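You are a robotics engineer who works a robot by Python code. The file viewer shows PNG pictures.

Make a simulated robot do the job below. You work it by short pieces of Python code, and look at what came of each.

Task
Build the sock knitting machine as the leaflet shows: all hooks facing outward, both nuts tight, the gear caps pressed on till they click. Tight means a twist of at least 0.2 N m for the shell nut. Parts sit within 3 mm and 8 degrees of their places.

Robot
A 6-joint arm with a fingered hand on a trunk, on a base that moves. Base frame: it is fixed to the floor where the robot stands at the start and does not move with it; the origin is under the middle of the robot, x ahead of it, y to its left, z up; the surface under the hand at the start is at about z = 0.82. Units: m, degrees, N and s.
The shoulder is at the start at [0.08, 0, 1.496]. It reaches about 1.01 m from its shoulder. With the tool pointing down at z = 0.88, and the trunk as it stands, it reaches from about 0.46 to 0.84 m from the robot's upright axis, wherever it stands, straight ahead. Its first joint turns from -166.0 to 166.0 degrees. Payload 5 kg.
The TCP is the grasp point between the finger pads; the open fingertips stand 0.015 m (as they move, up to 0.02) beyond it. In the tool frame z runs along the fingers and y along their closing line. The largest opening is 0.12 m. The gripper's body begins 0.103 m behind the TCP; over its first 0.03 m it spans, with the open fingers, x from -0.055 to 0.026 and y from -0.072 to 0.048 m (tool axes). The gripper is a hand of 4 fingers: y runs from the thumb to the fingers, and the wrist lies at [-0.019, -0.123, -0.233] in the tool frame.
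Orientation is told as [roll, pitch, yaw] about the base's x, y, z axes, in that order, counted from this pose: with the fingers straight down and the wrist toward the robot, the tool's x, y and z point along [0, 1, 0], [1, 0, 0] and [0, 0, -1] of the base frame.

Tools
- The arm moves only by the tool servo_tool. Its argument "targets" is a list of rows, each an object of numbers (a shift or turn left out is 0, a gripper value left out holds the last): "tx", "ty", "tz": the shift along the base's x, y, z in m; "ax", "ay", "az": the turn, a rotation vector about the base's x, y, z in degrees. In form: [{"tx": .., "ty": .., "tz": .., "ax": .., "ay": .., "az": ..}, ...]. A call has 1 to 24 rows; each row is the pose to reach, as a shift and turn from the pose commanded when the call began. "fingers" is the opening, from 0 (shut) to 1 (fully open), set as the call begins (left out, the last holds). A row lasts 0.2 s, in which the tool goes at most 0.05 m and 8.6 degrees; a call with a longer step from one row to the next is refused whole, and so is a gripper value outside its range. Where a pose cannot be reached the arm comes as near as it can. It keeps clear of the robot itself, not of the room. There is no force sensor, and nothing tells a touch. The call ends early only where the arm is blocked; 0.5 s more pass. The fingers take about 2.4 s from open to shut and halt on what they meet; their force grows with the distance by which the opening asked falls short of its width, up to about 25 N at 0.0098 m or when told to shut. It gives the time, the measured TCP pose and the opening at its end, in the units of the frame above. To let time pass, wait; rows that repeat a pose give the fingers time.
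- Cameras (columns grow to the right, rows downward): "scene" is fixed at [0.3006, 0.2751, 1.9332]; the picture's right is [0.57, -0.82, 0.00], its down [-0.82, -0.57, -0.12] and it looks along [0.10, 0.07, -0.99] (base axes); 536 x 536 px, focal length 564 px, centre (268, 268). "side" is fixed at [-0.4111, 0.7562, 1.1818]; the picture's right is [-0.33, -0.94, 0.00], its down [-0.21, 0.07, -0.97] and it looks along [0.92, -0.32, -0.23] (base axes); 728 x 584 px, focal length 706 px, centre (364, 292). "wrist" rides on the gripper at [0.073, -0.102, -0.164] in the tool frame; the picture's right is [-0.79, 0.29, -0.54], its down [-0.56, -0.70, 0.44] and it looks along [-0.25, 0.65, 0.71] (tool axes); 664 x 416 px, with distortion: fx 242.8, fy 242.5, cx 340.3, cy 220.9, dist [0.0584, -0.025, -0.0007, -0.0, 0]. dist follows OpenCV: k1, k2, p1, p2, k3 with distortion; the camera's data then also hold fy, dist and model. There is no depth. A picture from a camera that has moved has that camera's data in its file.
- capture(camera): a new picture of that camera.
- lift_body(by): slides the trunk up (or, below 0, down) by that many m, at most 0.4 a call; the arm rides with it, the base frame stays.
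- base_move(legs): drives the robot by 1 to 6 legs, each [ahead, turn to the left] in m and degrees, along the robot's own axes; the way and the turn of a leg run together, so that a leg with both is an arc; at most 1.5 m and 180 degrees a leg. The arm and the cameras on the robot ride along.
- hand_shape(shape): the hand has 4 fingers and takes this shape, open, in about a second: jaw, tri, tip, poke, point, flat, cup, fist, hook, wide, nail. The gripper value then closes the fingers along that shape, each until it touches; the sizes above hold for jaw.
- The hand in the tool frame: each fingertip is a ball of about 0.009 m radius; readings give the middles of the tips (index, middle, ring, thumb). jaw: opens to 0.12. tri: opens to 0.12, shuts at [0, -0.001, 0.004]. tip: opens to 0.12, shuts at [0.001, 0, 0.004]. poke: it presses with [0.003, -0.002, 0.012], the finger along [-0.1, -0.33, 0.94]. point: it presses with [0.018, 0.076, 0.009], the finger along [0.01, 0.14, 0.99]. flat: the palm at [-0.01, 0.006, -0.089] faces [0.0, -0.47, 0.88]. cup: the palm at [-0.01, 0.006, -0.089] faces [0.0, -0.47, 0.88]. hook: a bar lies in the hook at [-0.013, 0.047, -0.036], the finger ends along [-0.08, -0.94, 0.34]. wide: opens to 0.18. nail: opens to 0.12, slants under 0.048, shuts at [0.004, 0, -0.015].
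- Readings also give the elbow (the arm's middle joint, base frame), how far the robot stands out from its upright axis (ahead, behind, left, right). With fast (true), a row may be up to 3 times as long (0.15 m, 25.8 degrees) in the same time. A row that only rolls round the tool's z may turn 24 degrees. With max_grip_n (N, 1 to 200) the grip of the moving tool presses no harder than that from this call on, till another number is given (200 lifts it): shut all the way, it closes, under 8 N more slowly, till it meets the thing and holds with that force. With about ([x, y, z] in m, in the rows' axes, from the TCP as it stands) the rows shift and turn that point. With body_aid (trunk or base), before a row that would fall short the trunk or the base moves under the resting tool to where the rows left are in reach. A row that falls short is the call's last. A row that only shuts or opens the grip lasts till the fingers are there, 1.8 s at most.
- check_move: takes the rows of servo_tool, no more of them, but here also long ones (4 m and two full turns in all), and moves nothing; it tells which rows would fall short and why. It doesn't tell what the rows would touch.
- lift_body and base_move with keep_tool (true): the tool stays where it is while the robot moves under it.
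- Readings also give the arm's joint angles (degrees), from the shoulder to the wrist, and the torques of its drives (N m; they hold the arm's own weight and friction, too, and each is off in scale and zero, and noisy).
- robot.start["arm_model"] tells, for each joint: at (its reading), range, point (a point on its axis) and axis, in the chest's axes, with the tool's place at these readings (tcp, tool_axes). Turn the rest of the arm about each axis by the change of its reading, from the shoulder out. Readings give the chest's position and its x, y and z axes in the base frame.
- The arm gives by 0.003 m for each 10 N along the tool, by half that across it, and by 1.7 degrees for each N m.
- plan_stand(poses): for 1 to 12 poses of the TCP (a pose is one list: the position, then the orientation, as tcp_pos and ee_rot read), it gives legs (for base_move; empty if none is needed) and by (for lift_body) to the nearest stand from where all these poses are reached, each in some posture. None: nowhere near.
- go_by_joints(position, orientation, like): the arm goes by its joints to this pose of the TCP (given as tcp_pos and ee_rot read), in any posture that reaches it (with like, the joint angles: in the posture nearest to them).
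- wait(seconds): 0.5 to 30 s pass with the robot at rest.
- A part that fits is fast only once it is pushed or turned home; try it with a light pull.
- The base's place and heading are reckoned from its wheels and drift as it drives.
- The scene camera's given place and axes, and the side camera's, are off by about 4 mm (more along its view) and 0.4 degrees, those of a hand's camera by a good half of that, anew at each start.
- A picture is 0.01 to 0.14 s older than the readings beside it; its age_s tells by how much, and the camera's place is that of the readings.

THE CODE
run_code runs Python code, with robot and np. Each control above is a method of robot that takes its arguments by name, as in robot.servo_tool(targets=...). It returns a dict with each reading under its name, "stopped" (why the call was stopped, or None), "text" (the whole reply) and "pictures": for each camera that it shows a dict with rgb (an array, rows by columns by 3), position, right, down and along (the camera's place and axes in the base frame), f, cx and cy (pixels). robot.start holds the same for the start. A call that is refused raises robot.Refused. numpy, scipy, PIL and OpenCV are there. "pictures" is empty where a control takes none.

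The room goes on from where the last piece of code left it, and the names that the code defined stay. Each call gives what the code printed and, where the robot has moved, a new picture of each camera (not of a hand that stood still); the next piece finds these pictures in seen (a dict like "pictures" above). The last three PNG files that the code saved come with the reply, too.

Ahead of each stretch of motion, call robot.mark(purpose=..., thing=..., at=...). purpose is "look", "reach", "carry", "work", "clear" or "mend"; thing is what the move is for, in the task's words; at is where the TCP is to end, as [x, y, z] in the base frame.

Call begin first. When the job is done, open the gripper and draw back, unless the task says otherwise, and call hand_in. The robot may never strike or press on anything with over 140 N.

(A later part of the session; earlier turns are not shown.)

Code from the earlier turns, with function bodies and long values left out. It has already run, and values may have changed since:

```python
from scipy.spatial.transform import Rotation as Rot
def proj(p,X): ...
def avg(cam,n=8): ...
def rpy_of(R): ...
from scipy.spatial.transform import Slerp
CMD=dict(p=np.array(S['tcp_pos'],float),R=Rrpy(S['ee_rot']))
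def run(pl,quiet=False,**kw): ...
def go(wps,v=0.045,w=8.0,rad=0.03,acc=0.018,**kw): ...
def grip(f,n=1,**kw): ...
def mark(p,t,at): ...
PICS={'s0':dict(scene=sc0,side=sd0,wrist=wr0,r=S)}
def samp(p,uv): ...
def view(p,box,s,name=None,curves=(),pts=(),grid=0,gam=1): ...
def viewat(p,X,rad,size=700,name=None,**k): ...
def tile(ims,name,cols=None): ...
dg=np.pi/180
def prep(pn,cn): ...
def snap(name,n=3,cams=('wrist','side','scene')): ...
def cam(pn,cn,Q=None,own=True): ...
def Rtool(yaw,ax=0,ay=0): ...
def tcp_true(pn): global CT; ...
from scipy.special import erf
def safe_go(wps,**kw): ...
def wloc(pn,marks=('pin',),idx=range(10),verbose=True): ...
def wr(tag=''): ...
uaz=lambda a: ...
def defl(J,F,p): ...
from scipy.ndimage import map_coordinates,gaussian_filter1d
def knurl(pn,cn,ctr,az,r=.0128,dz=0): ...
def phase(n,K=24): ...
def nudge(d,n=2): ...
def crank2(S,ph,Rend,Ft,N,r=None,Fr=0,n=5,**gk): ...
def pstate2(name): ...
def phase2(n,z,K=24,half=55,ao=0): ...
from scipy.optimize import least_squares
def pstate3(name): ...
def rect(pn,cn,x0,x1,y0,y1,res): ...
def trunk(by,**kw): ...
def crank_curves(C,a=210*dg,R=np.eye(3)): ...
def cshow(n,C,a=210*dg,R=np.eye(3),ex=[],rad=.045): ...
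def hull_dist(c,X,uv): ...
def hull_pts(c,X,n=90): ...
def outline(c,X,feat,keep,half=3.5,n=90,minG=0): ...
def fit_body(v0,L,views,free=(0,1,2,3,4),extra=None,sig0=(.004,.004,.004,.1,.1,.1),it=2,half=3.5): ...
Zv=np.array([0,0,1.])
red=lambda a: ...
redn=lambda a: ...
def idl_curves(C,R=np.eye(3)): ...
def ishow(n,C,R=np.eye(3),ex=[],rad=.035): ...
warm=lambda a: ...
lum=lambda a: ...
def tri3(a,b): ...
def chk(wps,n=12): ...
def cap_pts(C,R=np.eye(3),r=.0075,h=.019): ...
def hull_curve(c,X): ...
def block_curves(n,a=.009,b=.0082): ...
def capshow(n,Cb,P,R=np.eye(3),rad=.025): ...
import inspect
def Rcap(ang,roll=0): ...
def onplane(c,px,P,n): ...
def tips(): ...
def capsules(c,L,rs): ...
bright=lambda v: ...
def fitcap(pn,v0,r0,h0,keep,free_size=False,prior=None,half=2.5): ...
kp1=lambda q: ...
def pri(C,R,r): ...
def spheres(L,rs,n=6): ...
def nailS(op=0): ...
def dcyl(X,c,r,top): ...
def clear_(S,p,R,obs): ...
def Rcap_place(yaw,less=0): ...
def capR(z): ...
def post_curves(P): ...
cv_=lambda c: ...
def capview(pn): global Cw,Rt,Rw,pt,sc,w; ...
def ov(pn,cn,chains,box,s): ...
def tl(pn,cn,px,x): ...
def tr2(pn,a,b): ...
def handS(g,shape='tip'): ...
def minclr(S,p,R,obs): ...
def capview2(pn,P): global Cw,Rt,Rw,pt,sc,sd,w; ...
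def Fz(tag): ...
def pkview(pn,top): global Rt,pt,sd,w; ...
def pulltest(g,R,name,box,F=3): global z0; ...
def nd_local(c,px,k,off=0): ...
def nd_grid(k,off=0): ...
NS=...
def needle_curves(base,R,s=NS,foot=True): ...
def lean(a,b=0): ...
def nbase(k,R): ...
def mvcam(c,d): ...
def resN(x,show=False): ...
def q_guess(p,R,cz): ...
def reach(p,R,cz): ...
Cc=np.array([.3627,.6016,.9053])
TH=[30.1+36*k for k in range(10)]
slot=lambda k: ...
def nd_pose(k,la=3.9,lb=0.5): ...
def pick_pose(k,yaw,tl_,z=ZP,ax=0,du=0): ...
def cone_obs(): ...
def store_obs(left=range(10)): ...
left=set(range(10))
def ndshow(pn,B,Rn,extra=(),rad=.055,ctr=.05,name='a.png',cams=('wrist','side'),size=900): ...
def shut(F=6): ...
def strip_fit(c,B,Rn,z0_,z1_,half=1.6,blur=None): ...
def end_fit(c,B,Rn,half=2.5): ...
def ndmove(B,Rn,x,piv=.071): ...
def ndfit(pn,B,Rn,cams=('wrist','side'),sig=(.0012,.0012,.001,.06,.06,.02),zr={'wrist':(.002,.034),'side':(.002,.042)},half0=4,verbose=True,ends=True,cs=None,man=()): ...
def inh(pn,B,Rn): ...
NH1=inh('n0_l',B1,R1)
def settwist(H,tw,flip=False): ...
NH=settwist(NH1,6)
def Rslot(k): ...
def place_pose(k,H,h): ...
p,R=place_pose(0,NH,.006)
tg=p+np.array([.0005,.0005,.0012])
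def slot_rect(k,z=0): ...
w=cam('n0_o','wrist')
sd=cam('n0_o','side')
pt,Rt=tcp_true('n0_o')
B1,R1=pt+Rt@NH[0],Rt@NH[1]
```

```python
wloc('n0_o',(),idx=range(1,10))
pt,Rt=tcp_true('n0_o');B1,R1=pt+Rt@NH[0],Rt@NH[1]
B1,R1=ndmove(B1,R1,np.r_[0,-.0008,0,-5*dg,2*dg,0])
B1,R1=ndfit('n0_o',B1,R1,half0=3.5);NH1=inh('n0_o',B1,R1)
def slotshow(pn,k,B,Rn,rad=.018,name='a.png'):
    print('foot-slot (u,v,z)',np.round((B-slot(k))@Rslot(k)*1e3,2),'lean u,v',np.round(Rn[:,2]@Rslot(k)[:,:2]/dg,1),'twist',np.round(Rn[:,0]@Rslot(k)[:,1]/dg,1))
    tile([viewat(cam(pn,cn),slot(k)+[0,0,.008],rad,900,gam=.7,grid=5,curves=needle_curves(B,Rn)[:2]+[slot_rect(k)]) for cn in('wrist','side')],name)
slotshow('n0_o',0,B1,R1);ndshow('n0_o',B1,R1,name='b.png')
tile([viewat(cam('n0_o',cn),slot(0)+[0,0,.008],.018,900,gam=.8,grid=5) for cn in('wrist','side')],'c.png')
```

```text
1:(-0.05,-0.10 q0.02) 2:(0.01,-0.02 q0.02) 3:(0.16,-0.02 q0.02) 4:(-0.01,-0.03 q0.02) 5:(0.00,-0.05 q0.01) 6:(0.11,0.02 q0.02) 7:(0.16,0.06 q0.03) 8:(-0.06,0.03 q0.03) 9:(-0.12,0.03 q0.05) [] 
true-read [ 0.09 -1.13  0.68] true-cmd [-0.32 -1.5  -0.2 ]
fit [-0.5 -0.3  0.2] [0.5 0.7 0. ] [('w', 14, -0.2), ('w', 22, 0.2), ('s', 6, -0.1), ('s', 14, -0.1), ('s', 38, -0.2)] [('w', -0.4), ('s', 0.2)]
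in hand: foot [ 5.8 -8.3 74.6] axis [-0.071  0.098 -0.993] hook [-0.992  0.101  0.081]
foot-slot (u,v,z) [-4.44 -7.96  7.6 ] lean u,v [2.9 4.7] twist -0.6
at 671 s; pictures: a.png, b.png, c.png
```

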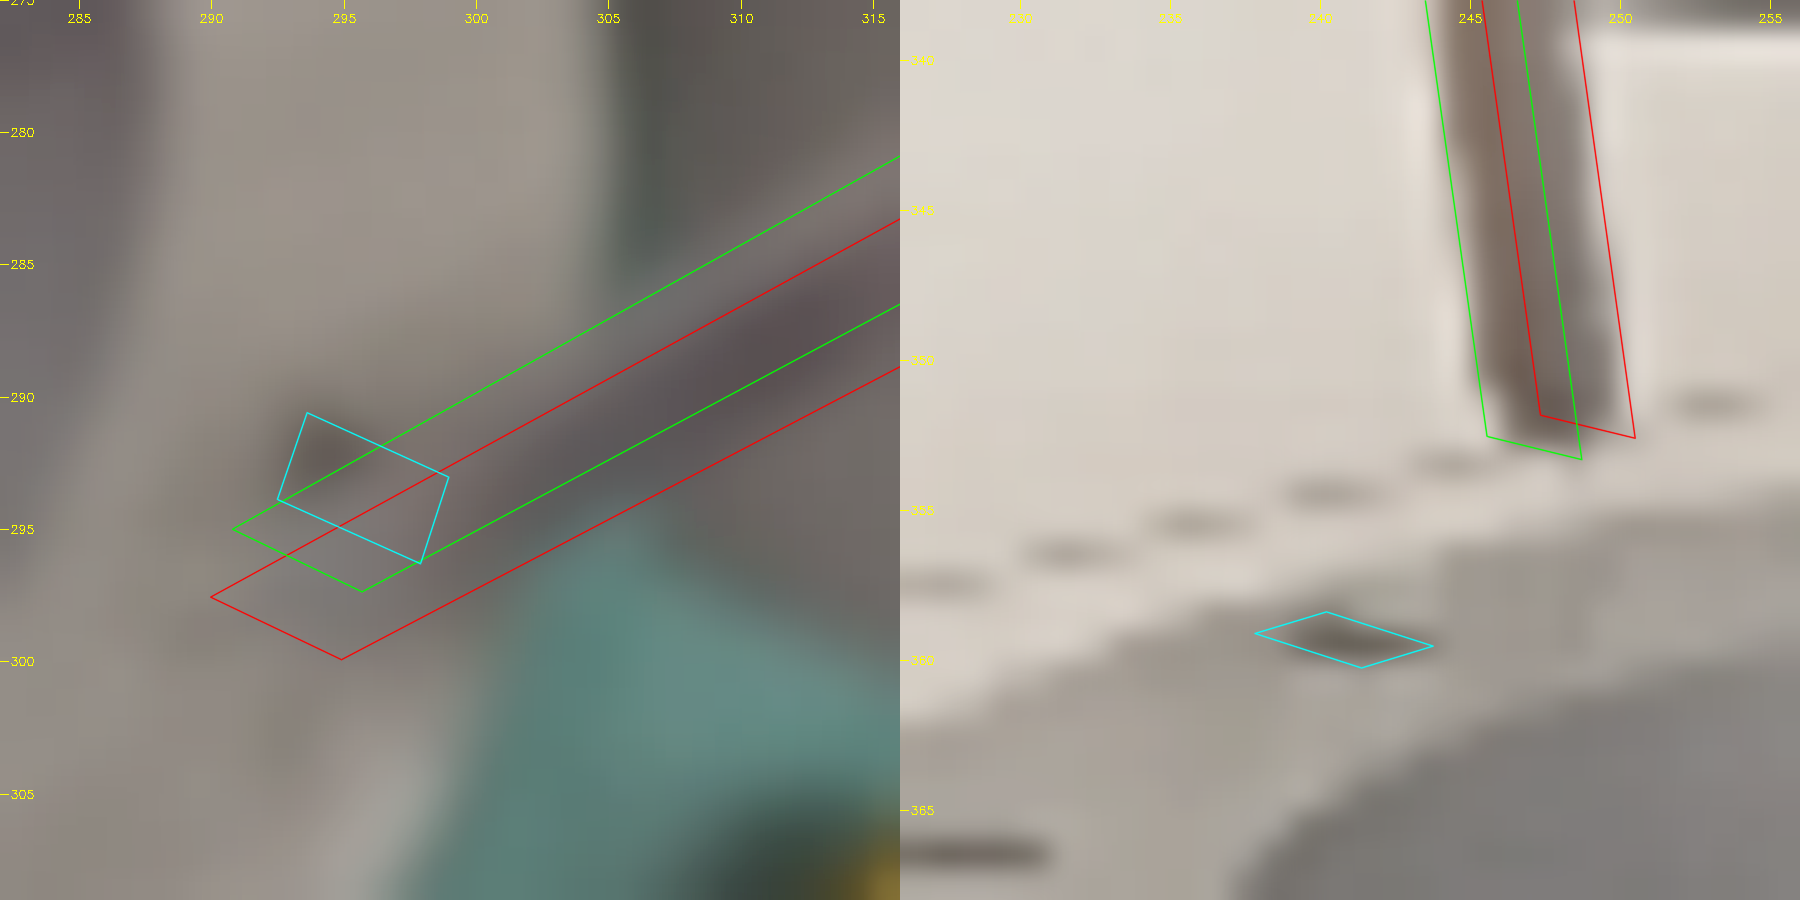

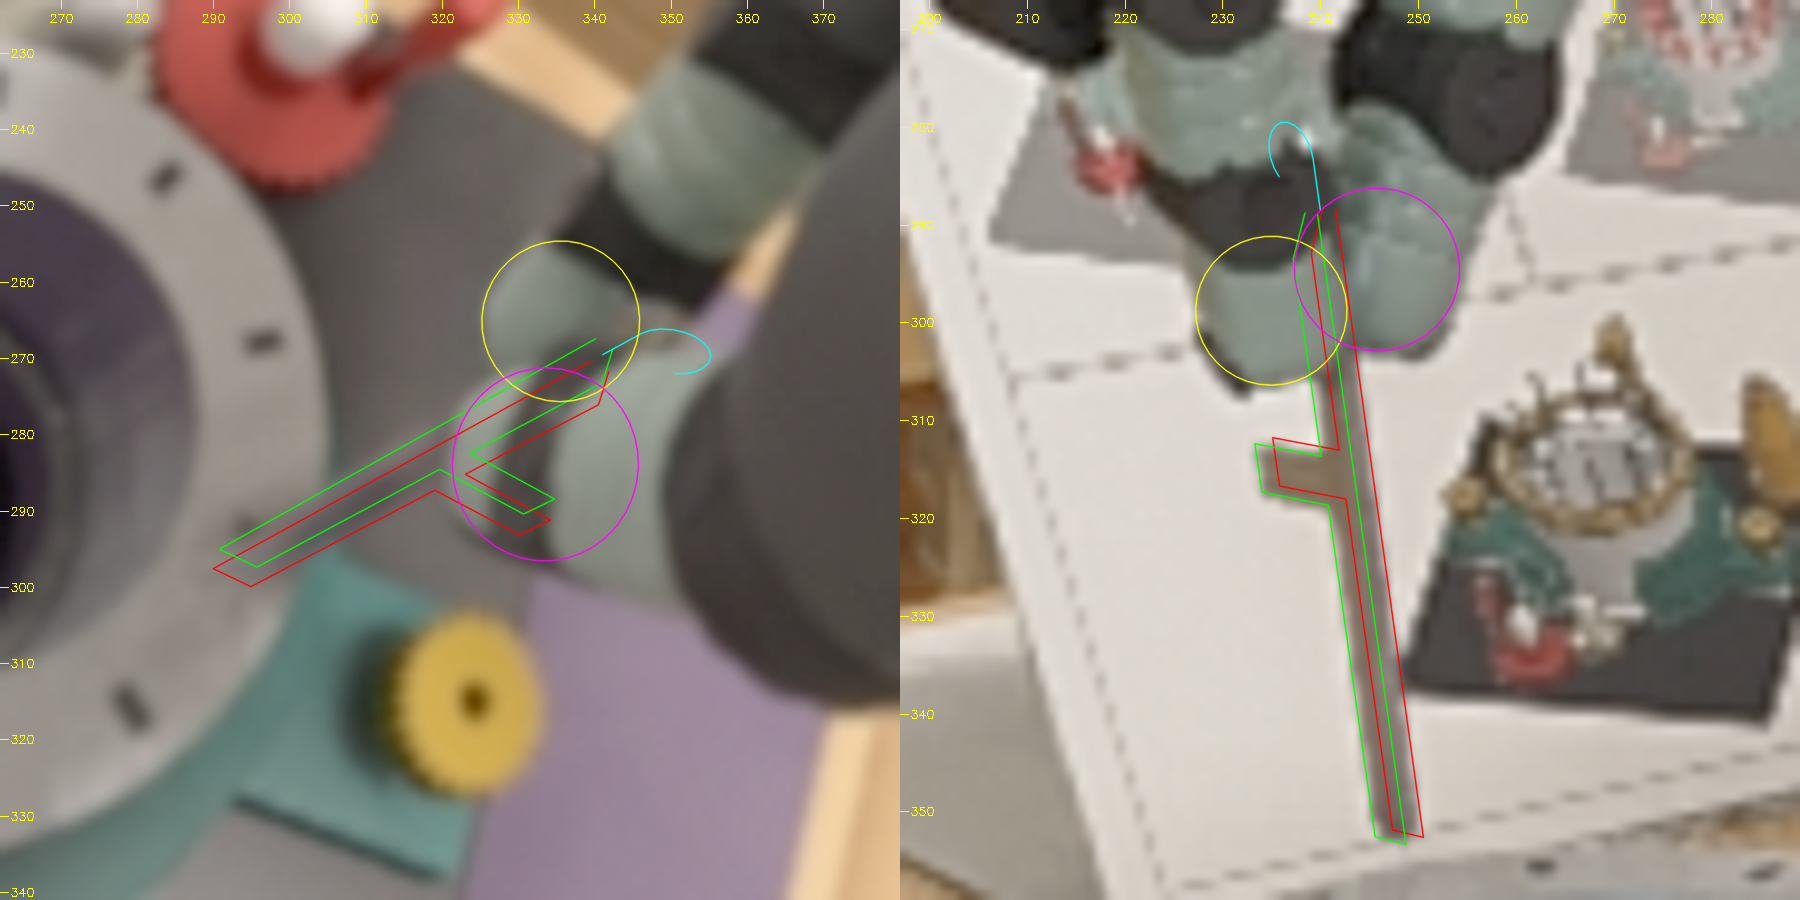

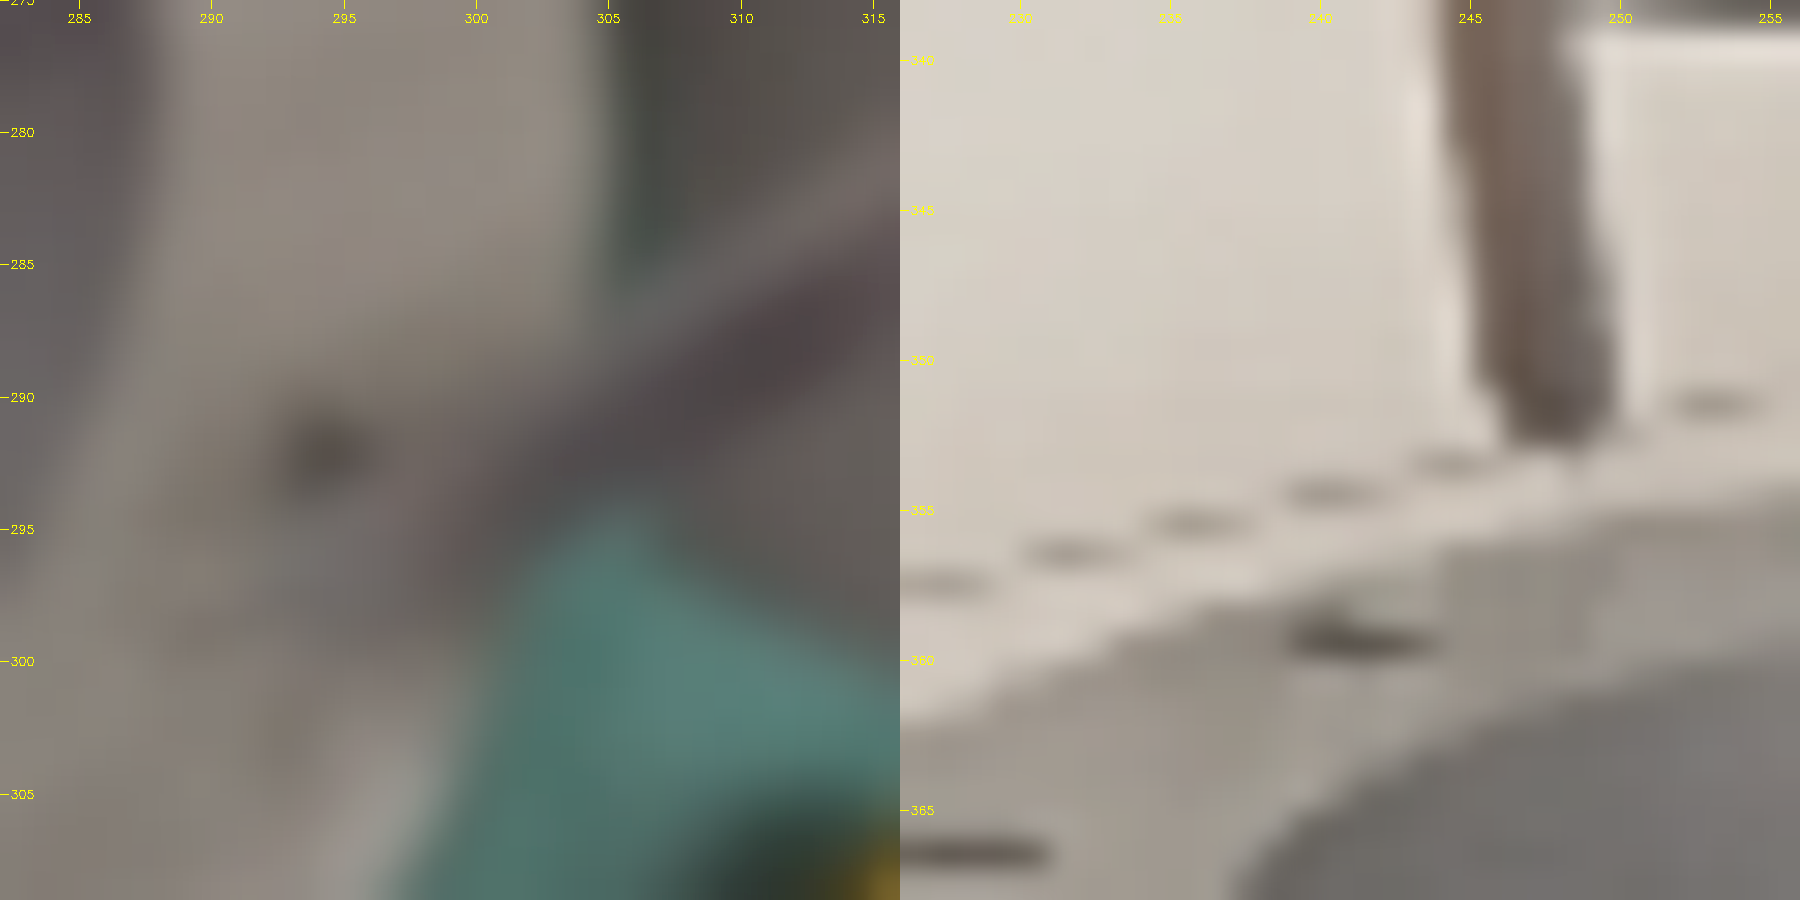

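```python
def ndto(pn,k,B,Rn,h,n=None,rot=1.0,duv=(0,0),dlean=(0,0),**kw):
    """move so that the needle seen at (B,Rn) in picture pn stands upright with its foot h over slot k"""
    Rg=Rslot(k)@Rot.from_rotvec([-dlean[1],dlean[0],0],degrees=True).as_matrix()
    dR=Rot.from_rotvec(Rot.from_matrix(Rg@Rn.T).as_rotvec()*rot).as_matrix();p0,R0c=PICS[pn]['cmd'];F=slot(k)+Rslot(k)@[duv[0]*1e-3,duv[1]*1e-3,h]
    pt_,_=tcp_true(pn);p=p0+(F+dR@(pt_-B))-pt_;R=dR@R0c
    n=n or int(max(2,np.ceil(np.linalg.norm(F-B)/.004),np.ceil(Rot.from_matrix(dR).magnitude()/dg/2.5)))
    sl=Slerp([0,1],Rot.from_matrix([CMD['R'],R]));ps=CMD['p'].copy()
    run([(ps+(p-ps)*s,sl(s).as_matrix()) for s in np.arange(1,n+1)/n],quiet=True,**kw)
def ndlook(pn,k,H,idx=None,half0=2.5,sig=(.0008,.0008,.0008,.03,.03,.01),cams=('wrist','side'),**kw):
    snap(pn,5,('wrist','side','scene'));PICS[pn]['side']=avg('side',3)
    wloc(pn,(),idx=idx or [j for j in range(10) if j!=k and j not in filled],verbose=False)
    p,R=tcp_true(pn);print('true-cmd',np.round((p-CMD['p'])*1e3,1),end=' ');tips()
    B,Rn=ndfit(pn,p+R@H[0],R@H[1],cams=cams,sig=sig,half0=half0,**kw);H1=inh(pn,B,Rn);slotshow(pn,k,B,Rn);return B,Rn,H1
filled=[]
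ndto('n0_o',0,B1,R1,.0025)
B1,R1,NH1=ndlook('n0_o2',0,NH1)
tile([viewat(cam('n0_o2',cn),slot(0)+[0,0,.008],.018,900,gam=.8,grid=5) for cn in('wrist','side')],'c.png')
```

```text
true-cmd [-0.7 -1.6 -0.2] t 672.2 gap 17.7 w 0.0001 [[3.1, 7.4, 5.1], [-0.2, -9.9, 3.2]]
fit [-0.2 -0.1 -2.9] [-0.6 -0.2 -0. ] [('w', 6, 0.3), ('w', 14, -1.3), ('w', 22, -0.3), ('w', 30, 1.1), ('s', 6, 0.5), ('s', 14, 0.4), ('s', 22, -0.1), ('s', 30, -0.4), ('s', 38, 0.0)] [('w', 0.4), ('s', 0.3)]
in hand: foot [ 5.8 -9.4 77.3] axis [-0.065  0.108 -0.992] hook [-0.992  0.101  0.077]
foot-slot (u,v,z) [-0.14 -0.3  -0.33] lean u,v [-0.4  0.3] twist 0.1
at 672 s; pictures: scene, wrist, side, a.png, c.png
```

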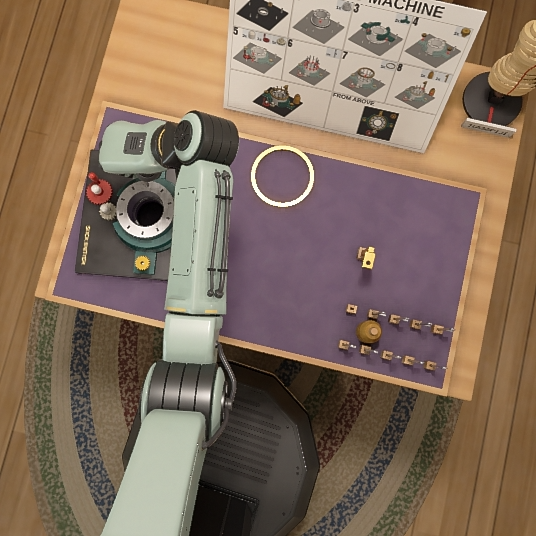

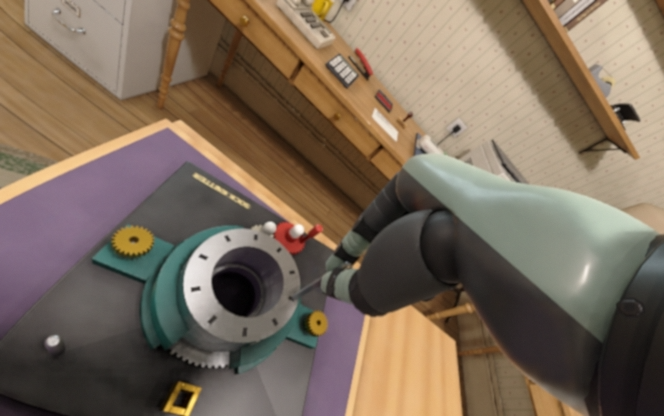

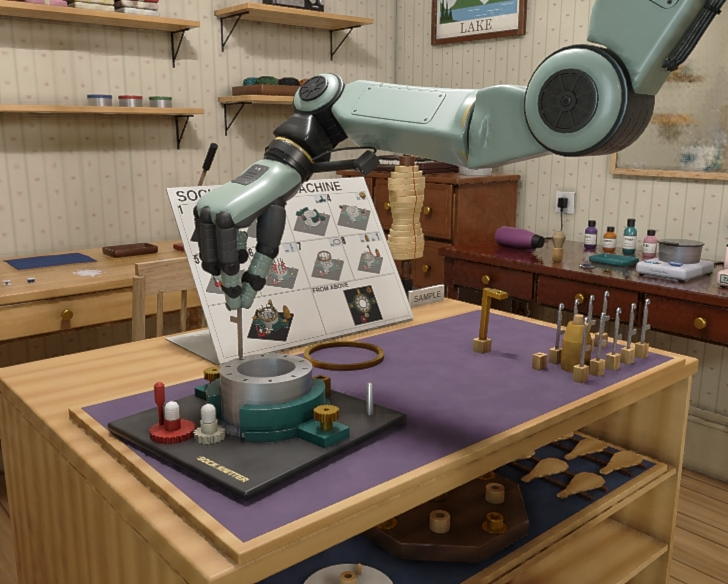

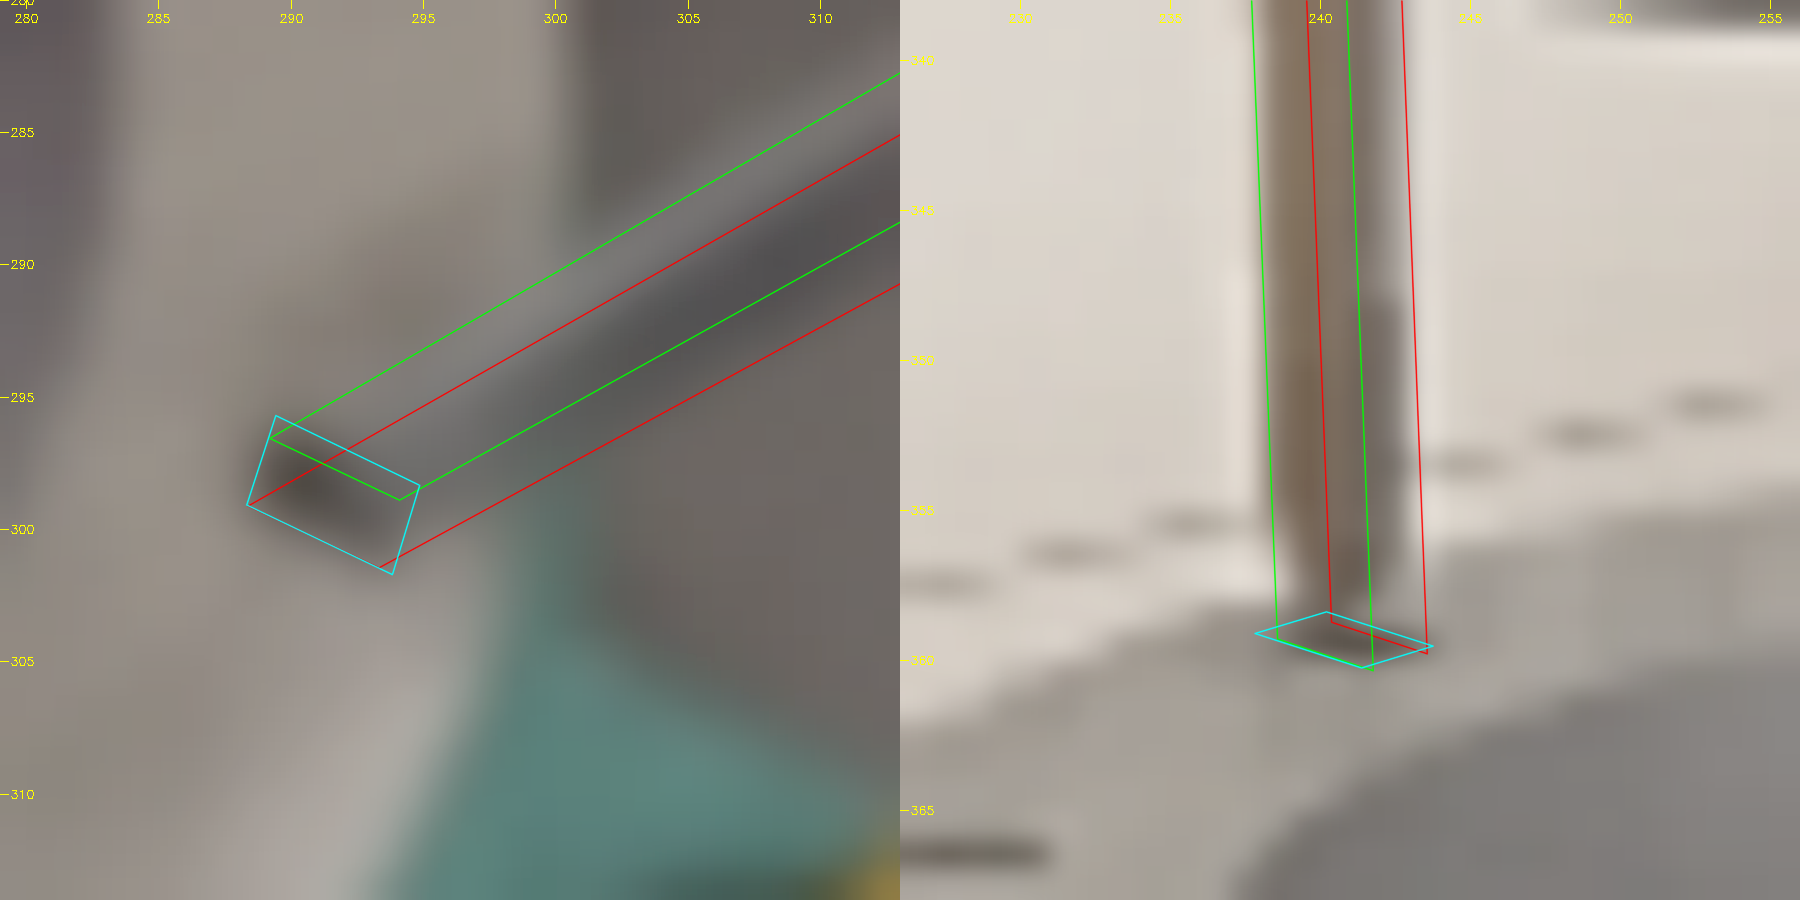

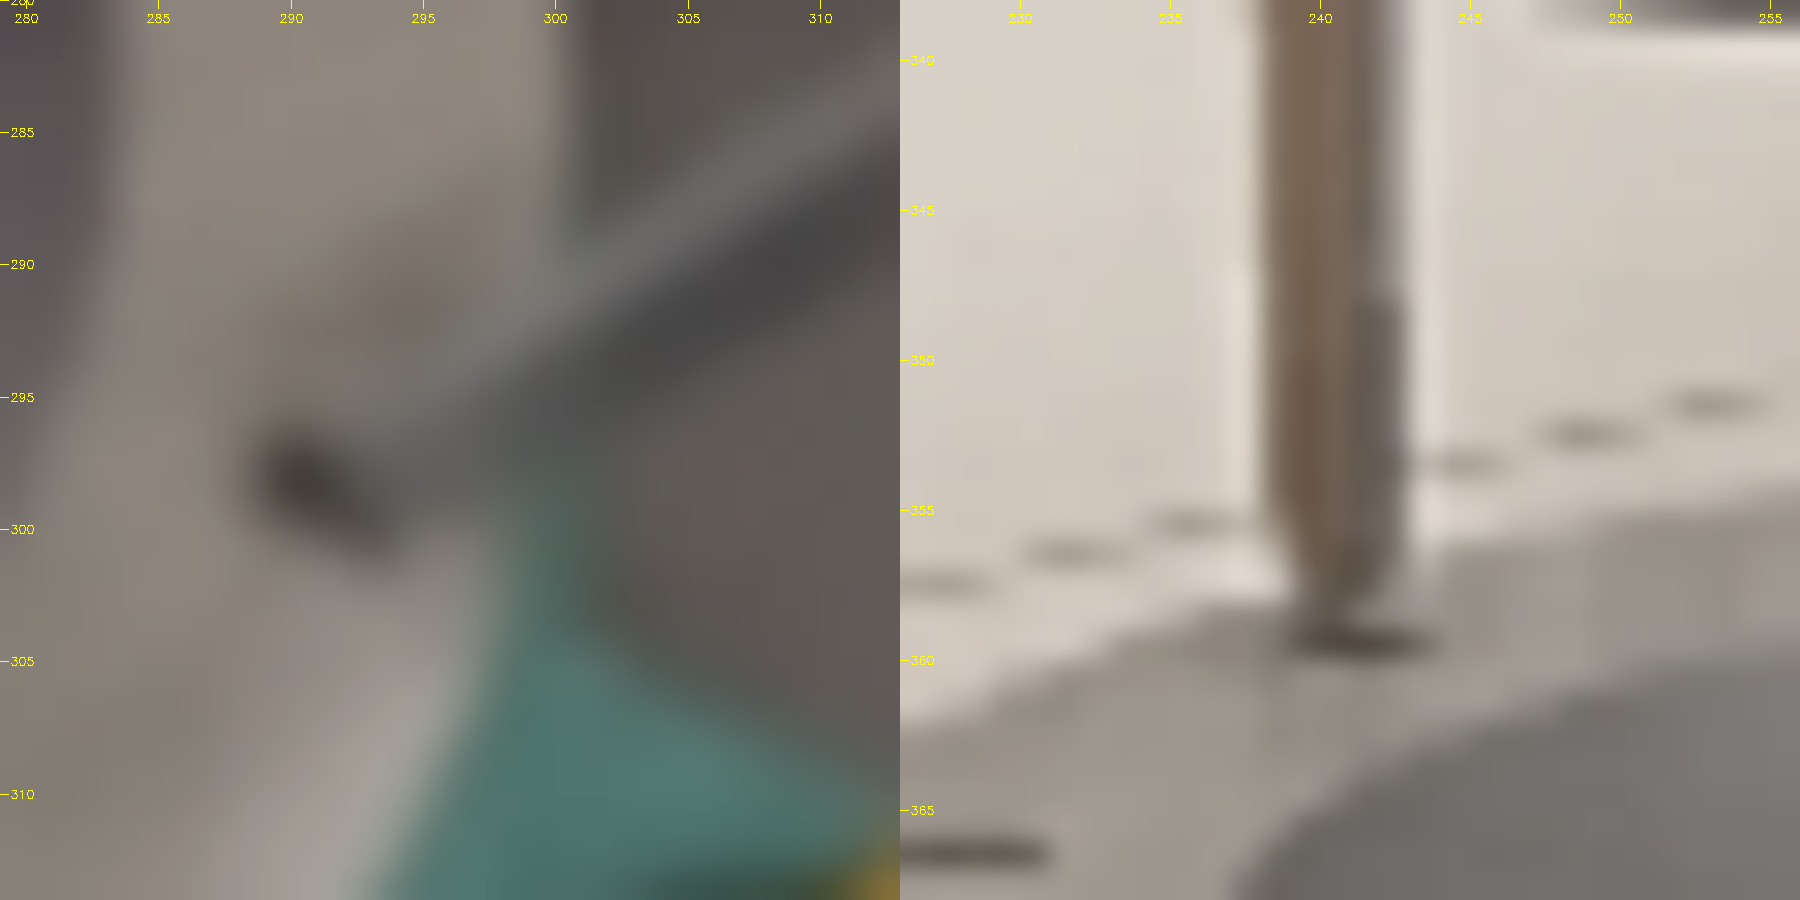

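```python
NH=(NH1[0]+NH1[1][:,2]*.002,NH1[1])
def ndcheck(pn,k,H,ctr=.04,rad=.06):
    snap(pn,2,('wrist','side'));wloc(pn,(),idx=[j for j in range(10) if j!=k and j not in filled],verbose=False);p,R=tcp_true(pn);B,Rn=p+R@H[0],R@H[1]
    print('foot-slot if unslipped',np.round((B-slot(k))@Rslot(k)*1e3,1));ndshow(pn,B,Rn,extra=[slot_rect(k)],ctr=ctr,rad=rad)
mark('carry','needle',CMD['p']+[0,0,-.04]);wr('before')
nudge([0,0,-9],3);wr('in');ndcheck('n0_i',0,NH)
```

```text
before t 672.2 yaw 114 F [ 0.2 -0.  -1.4] Tz -0.14 w 0.0001 [[3.1, 7.4, 5.1], [-0.2, -9.9, 3.2]] err [0.6 0.6 0.3]
in t 673.0 yaw 114 F [ 0.1 -0.1 -0.2] Tz -0.09 w 0.0001 [[3.1, 7.4, 5.1], [-0.2, -9.9, 3.2]] err [ 1.  -0.4  1.3]
foot-slot if unslipped [-0.5 -0.7 -8.3]
at 673 s; pictures: scene, wrist, side, a.png
```

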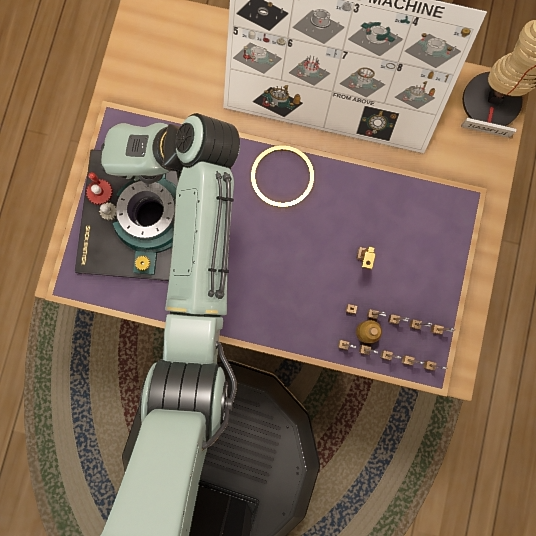

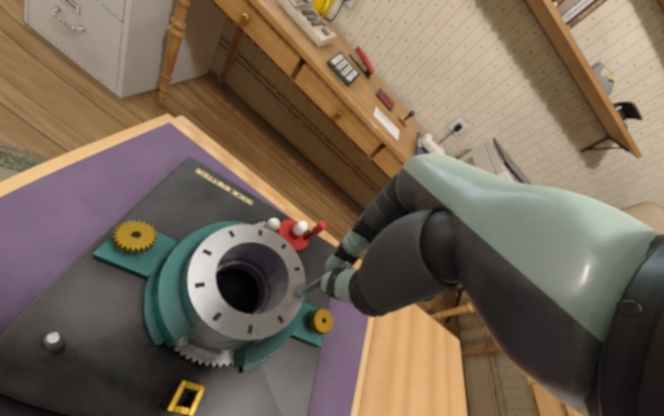

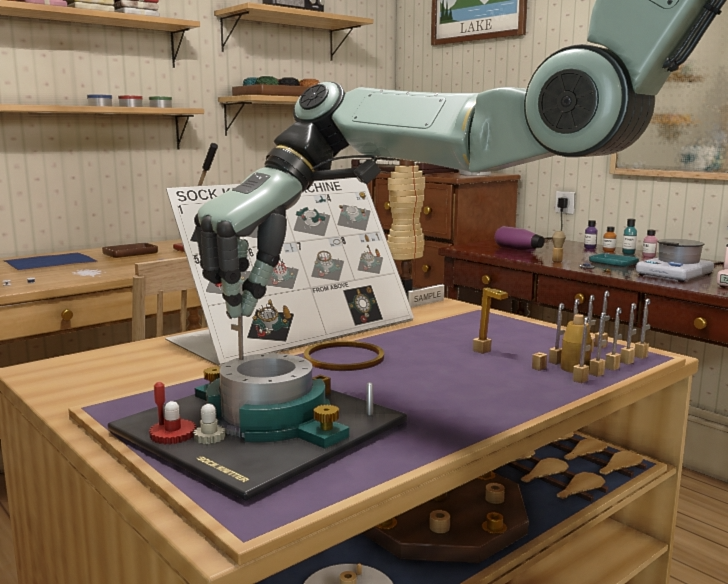

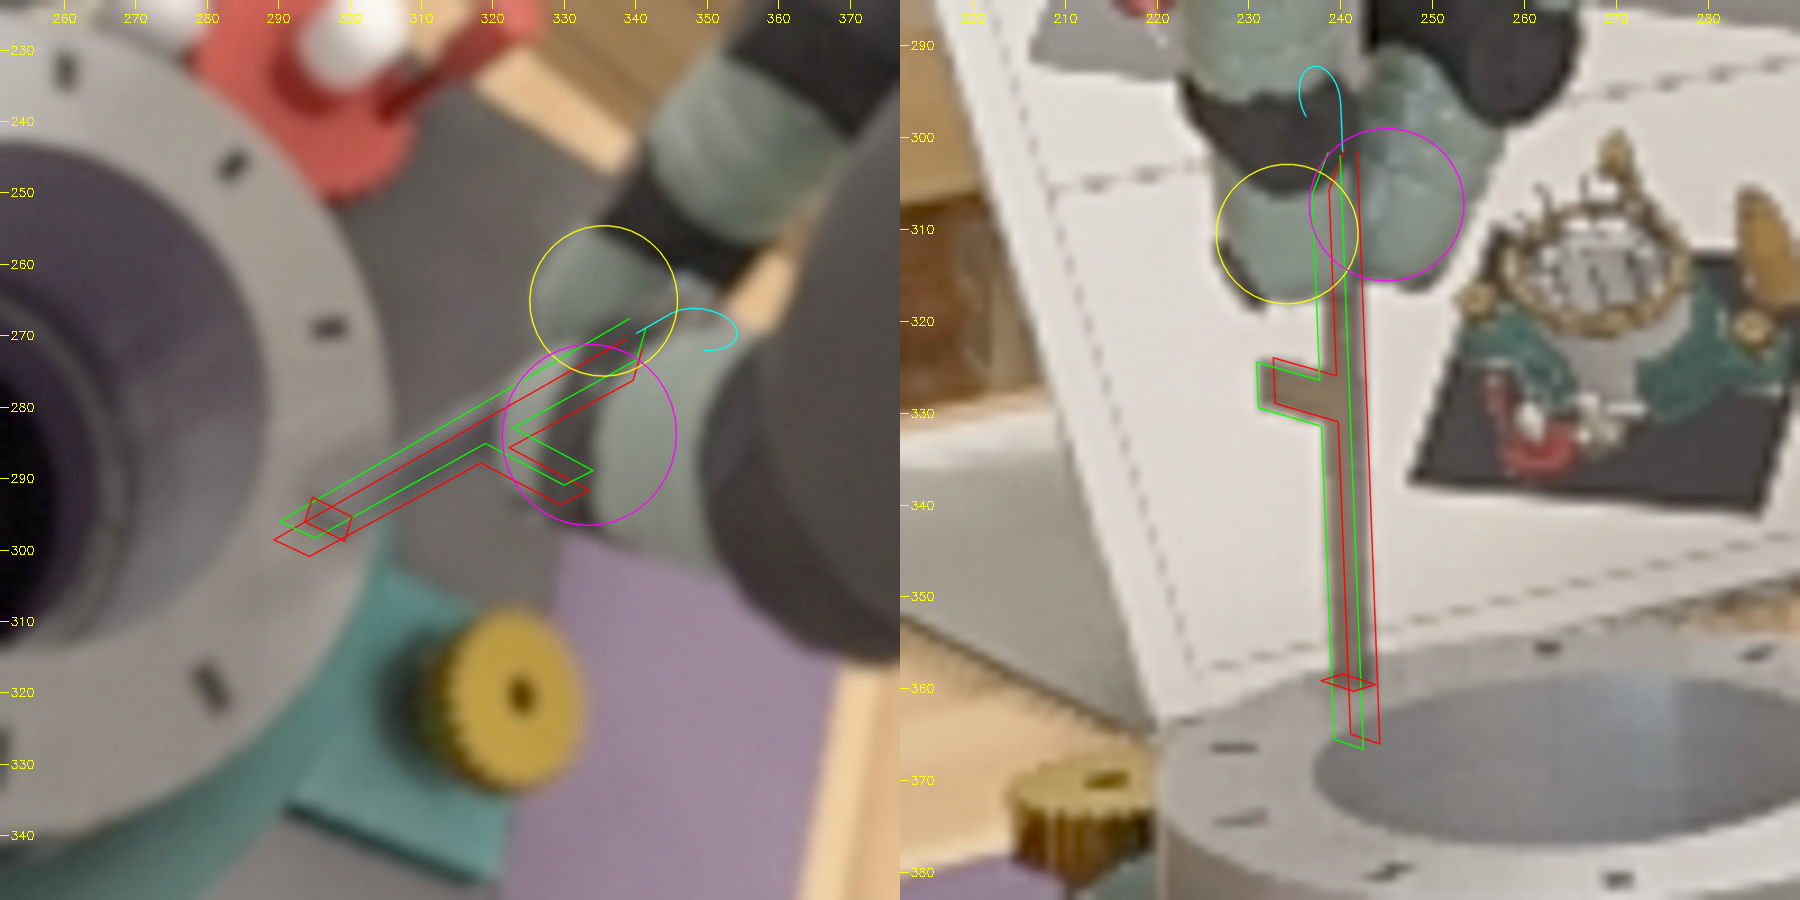

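```python
d=8.3
for st in (16,7,6,5):
    nudge([0.2,0.2,-st] if st==16 else [0,0,-st],3 if st>8 else 2);d+=st;F,_=wr('depth %.0f'%d)
    if F[2]>2.5: break
ndcheck('n0_i2',0,NH,ctr=.055,rad=.05)
```

```text
depth 24 t 674.0 yaw 114 F [-0.1  0.6  0.6] Tz -0.10 w 0.0001 [[3.1, 7.4, 5.1], [-0.2, -9.9, 3.2]] err [ 0.6 -1.7  2.2]
depth 31 t 674.8 yaw 114 F [0.7 0.3 0. ] Tz -0.15 w 0.0001 [[3.1, 7.4, 5.1], [-0.2, -9.9, 3.2]] err [ 0.2 -0.3  1.2]
depth 37 t 675.4 yaw 114 F [-0.1  0.3 -0.8] Tz -0.12 w 0.0001 [[3.1, 7.4, 5.1], [-0.2, -9.9, 3.2]] err [ 1.  -1.1  2.1]
depth 42 t 676.3 yaw 114 F [-0.4  0.8 -0.1] Tz -0.07 w 0.0001 [[3.1, 7.4, 5.1], [-0.2, -9.9, 3.2]] err [ 0.5 -0.7  0.9]
foot-slot if unslipped [  0.4  -0.4 -41.4]
at 676 s; pictures: scene, wrist, side, a.png
```

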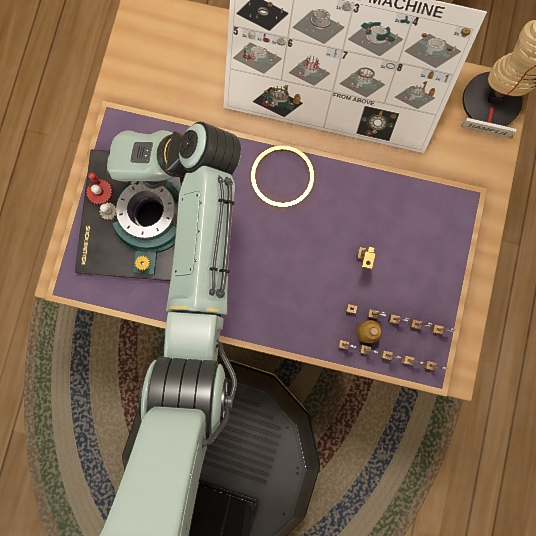

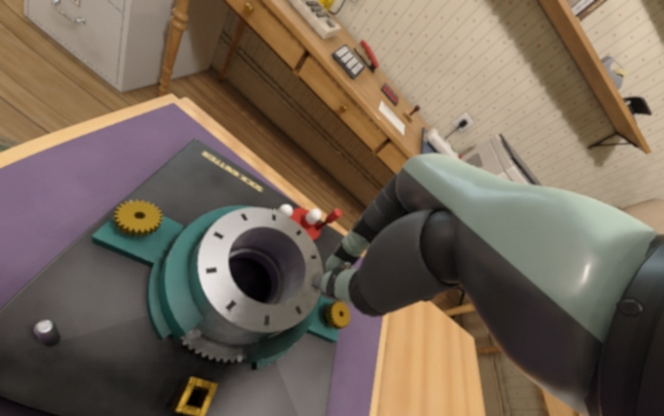

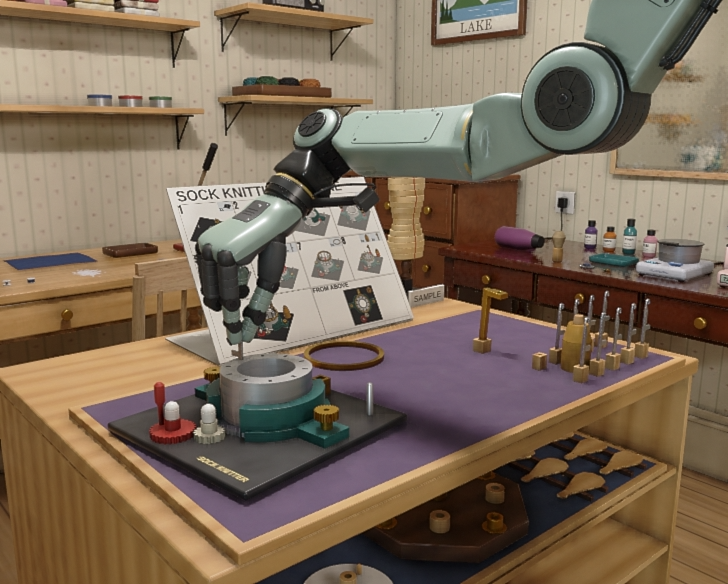

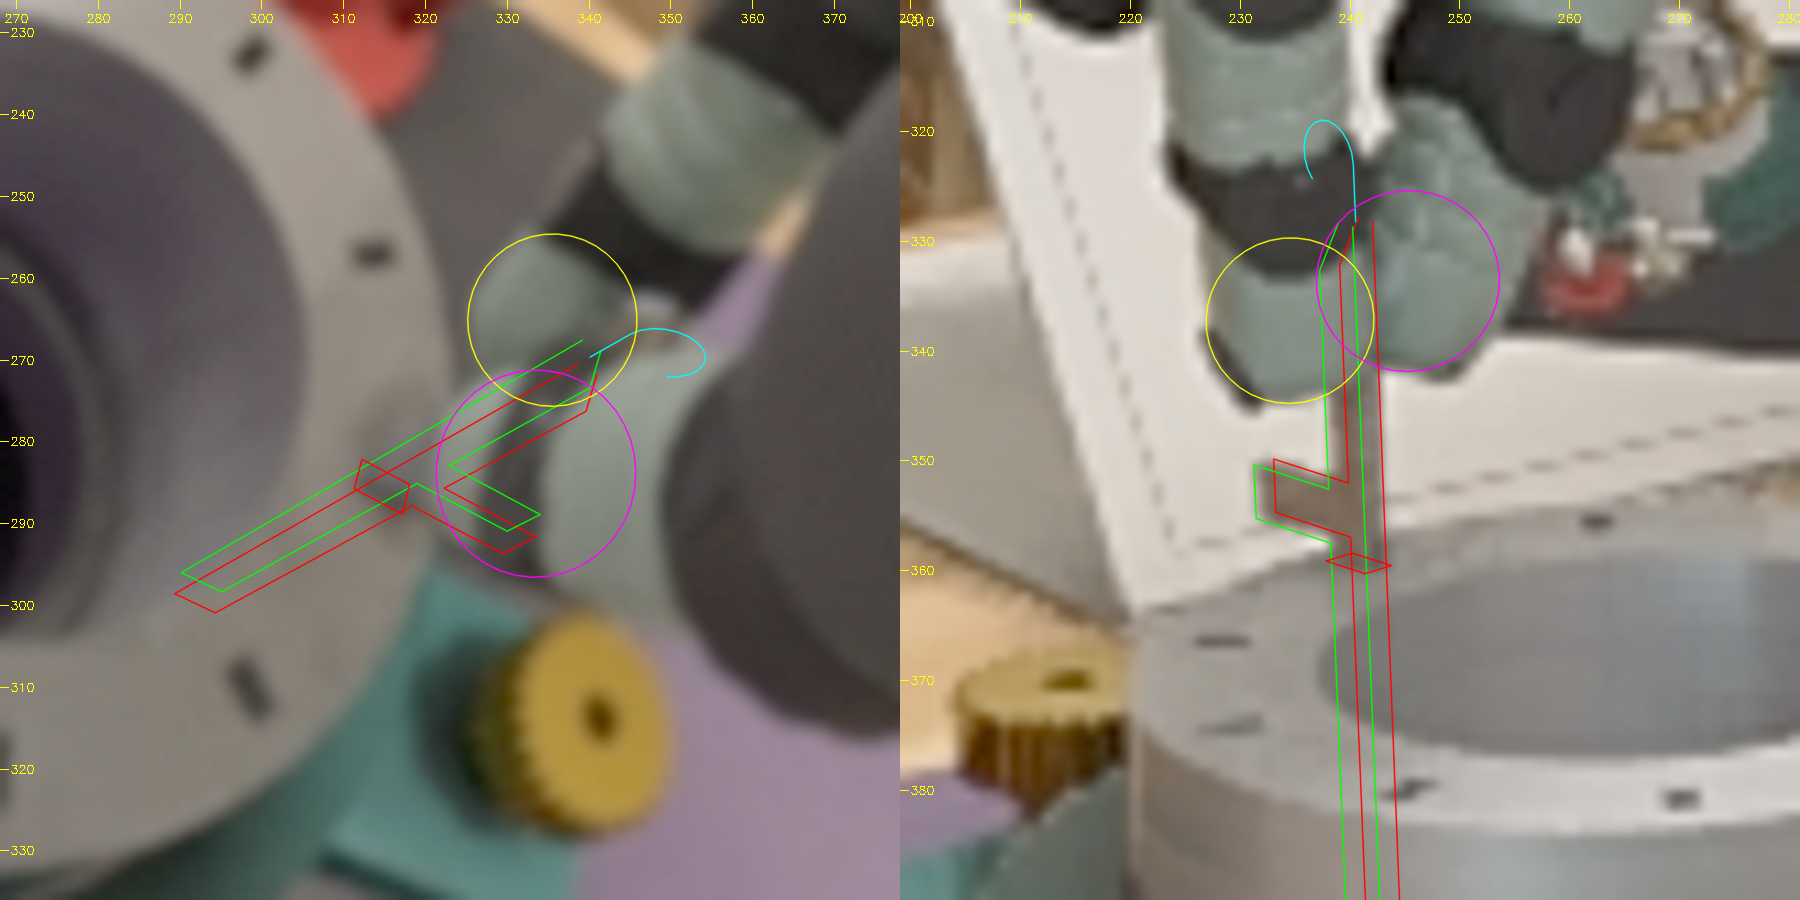

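```python
nudge([0,0,-3.5],2);wr('seat')
mark('clear','needle',CMD['p']+[0,0,.04])
grip(.08,1,quiet=True);tips()
go([(CMD['p']+[0,0,.04],None,.015)],quiet=True)
filled.append(0);left.discard(0)
def seated(pn,ks,dep=.0433,rad=.07):
    snap(pn,2);ims=[]
    for cn in('wrist','side'):
        c=cam(pn,cn);ims.append(viewat(c,Cc+[0,0,.02],rad,900,gam=.75,grid=10,curves=sum([needle_curves(slot(k)-[0,0,dep],Rslot(k),{**NS,'zb':dep})[1:] for k in ks],[])))
    tile(ims,'a.png')
seated('n0_done',[0])
```

```text
seat t 676.8 yaw 114 F [ 0.6 -0.   3.3] Tz -0.13 w 0.0001 [[3.1, 7.4, 5.1], [-0.2, -9.9, 3.2]] err [ 0.5  0.4 -1.3]
t 678.3 gap 28.9 w 0.01 [[2.0, 14.6, 4.9], [1.1, -14.2, 2.9]]
at 680 s; pictures: scene, wrist, side, a.png
```

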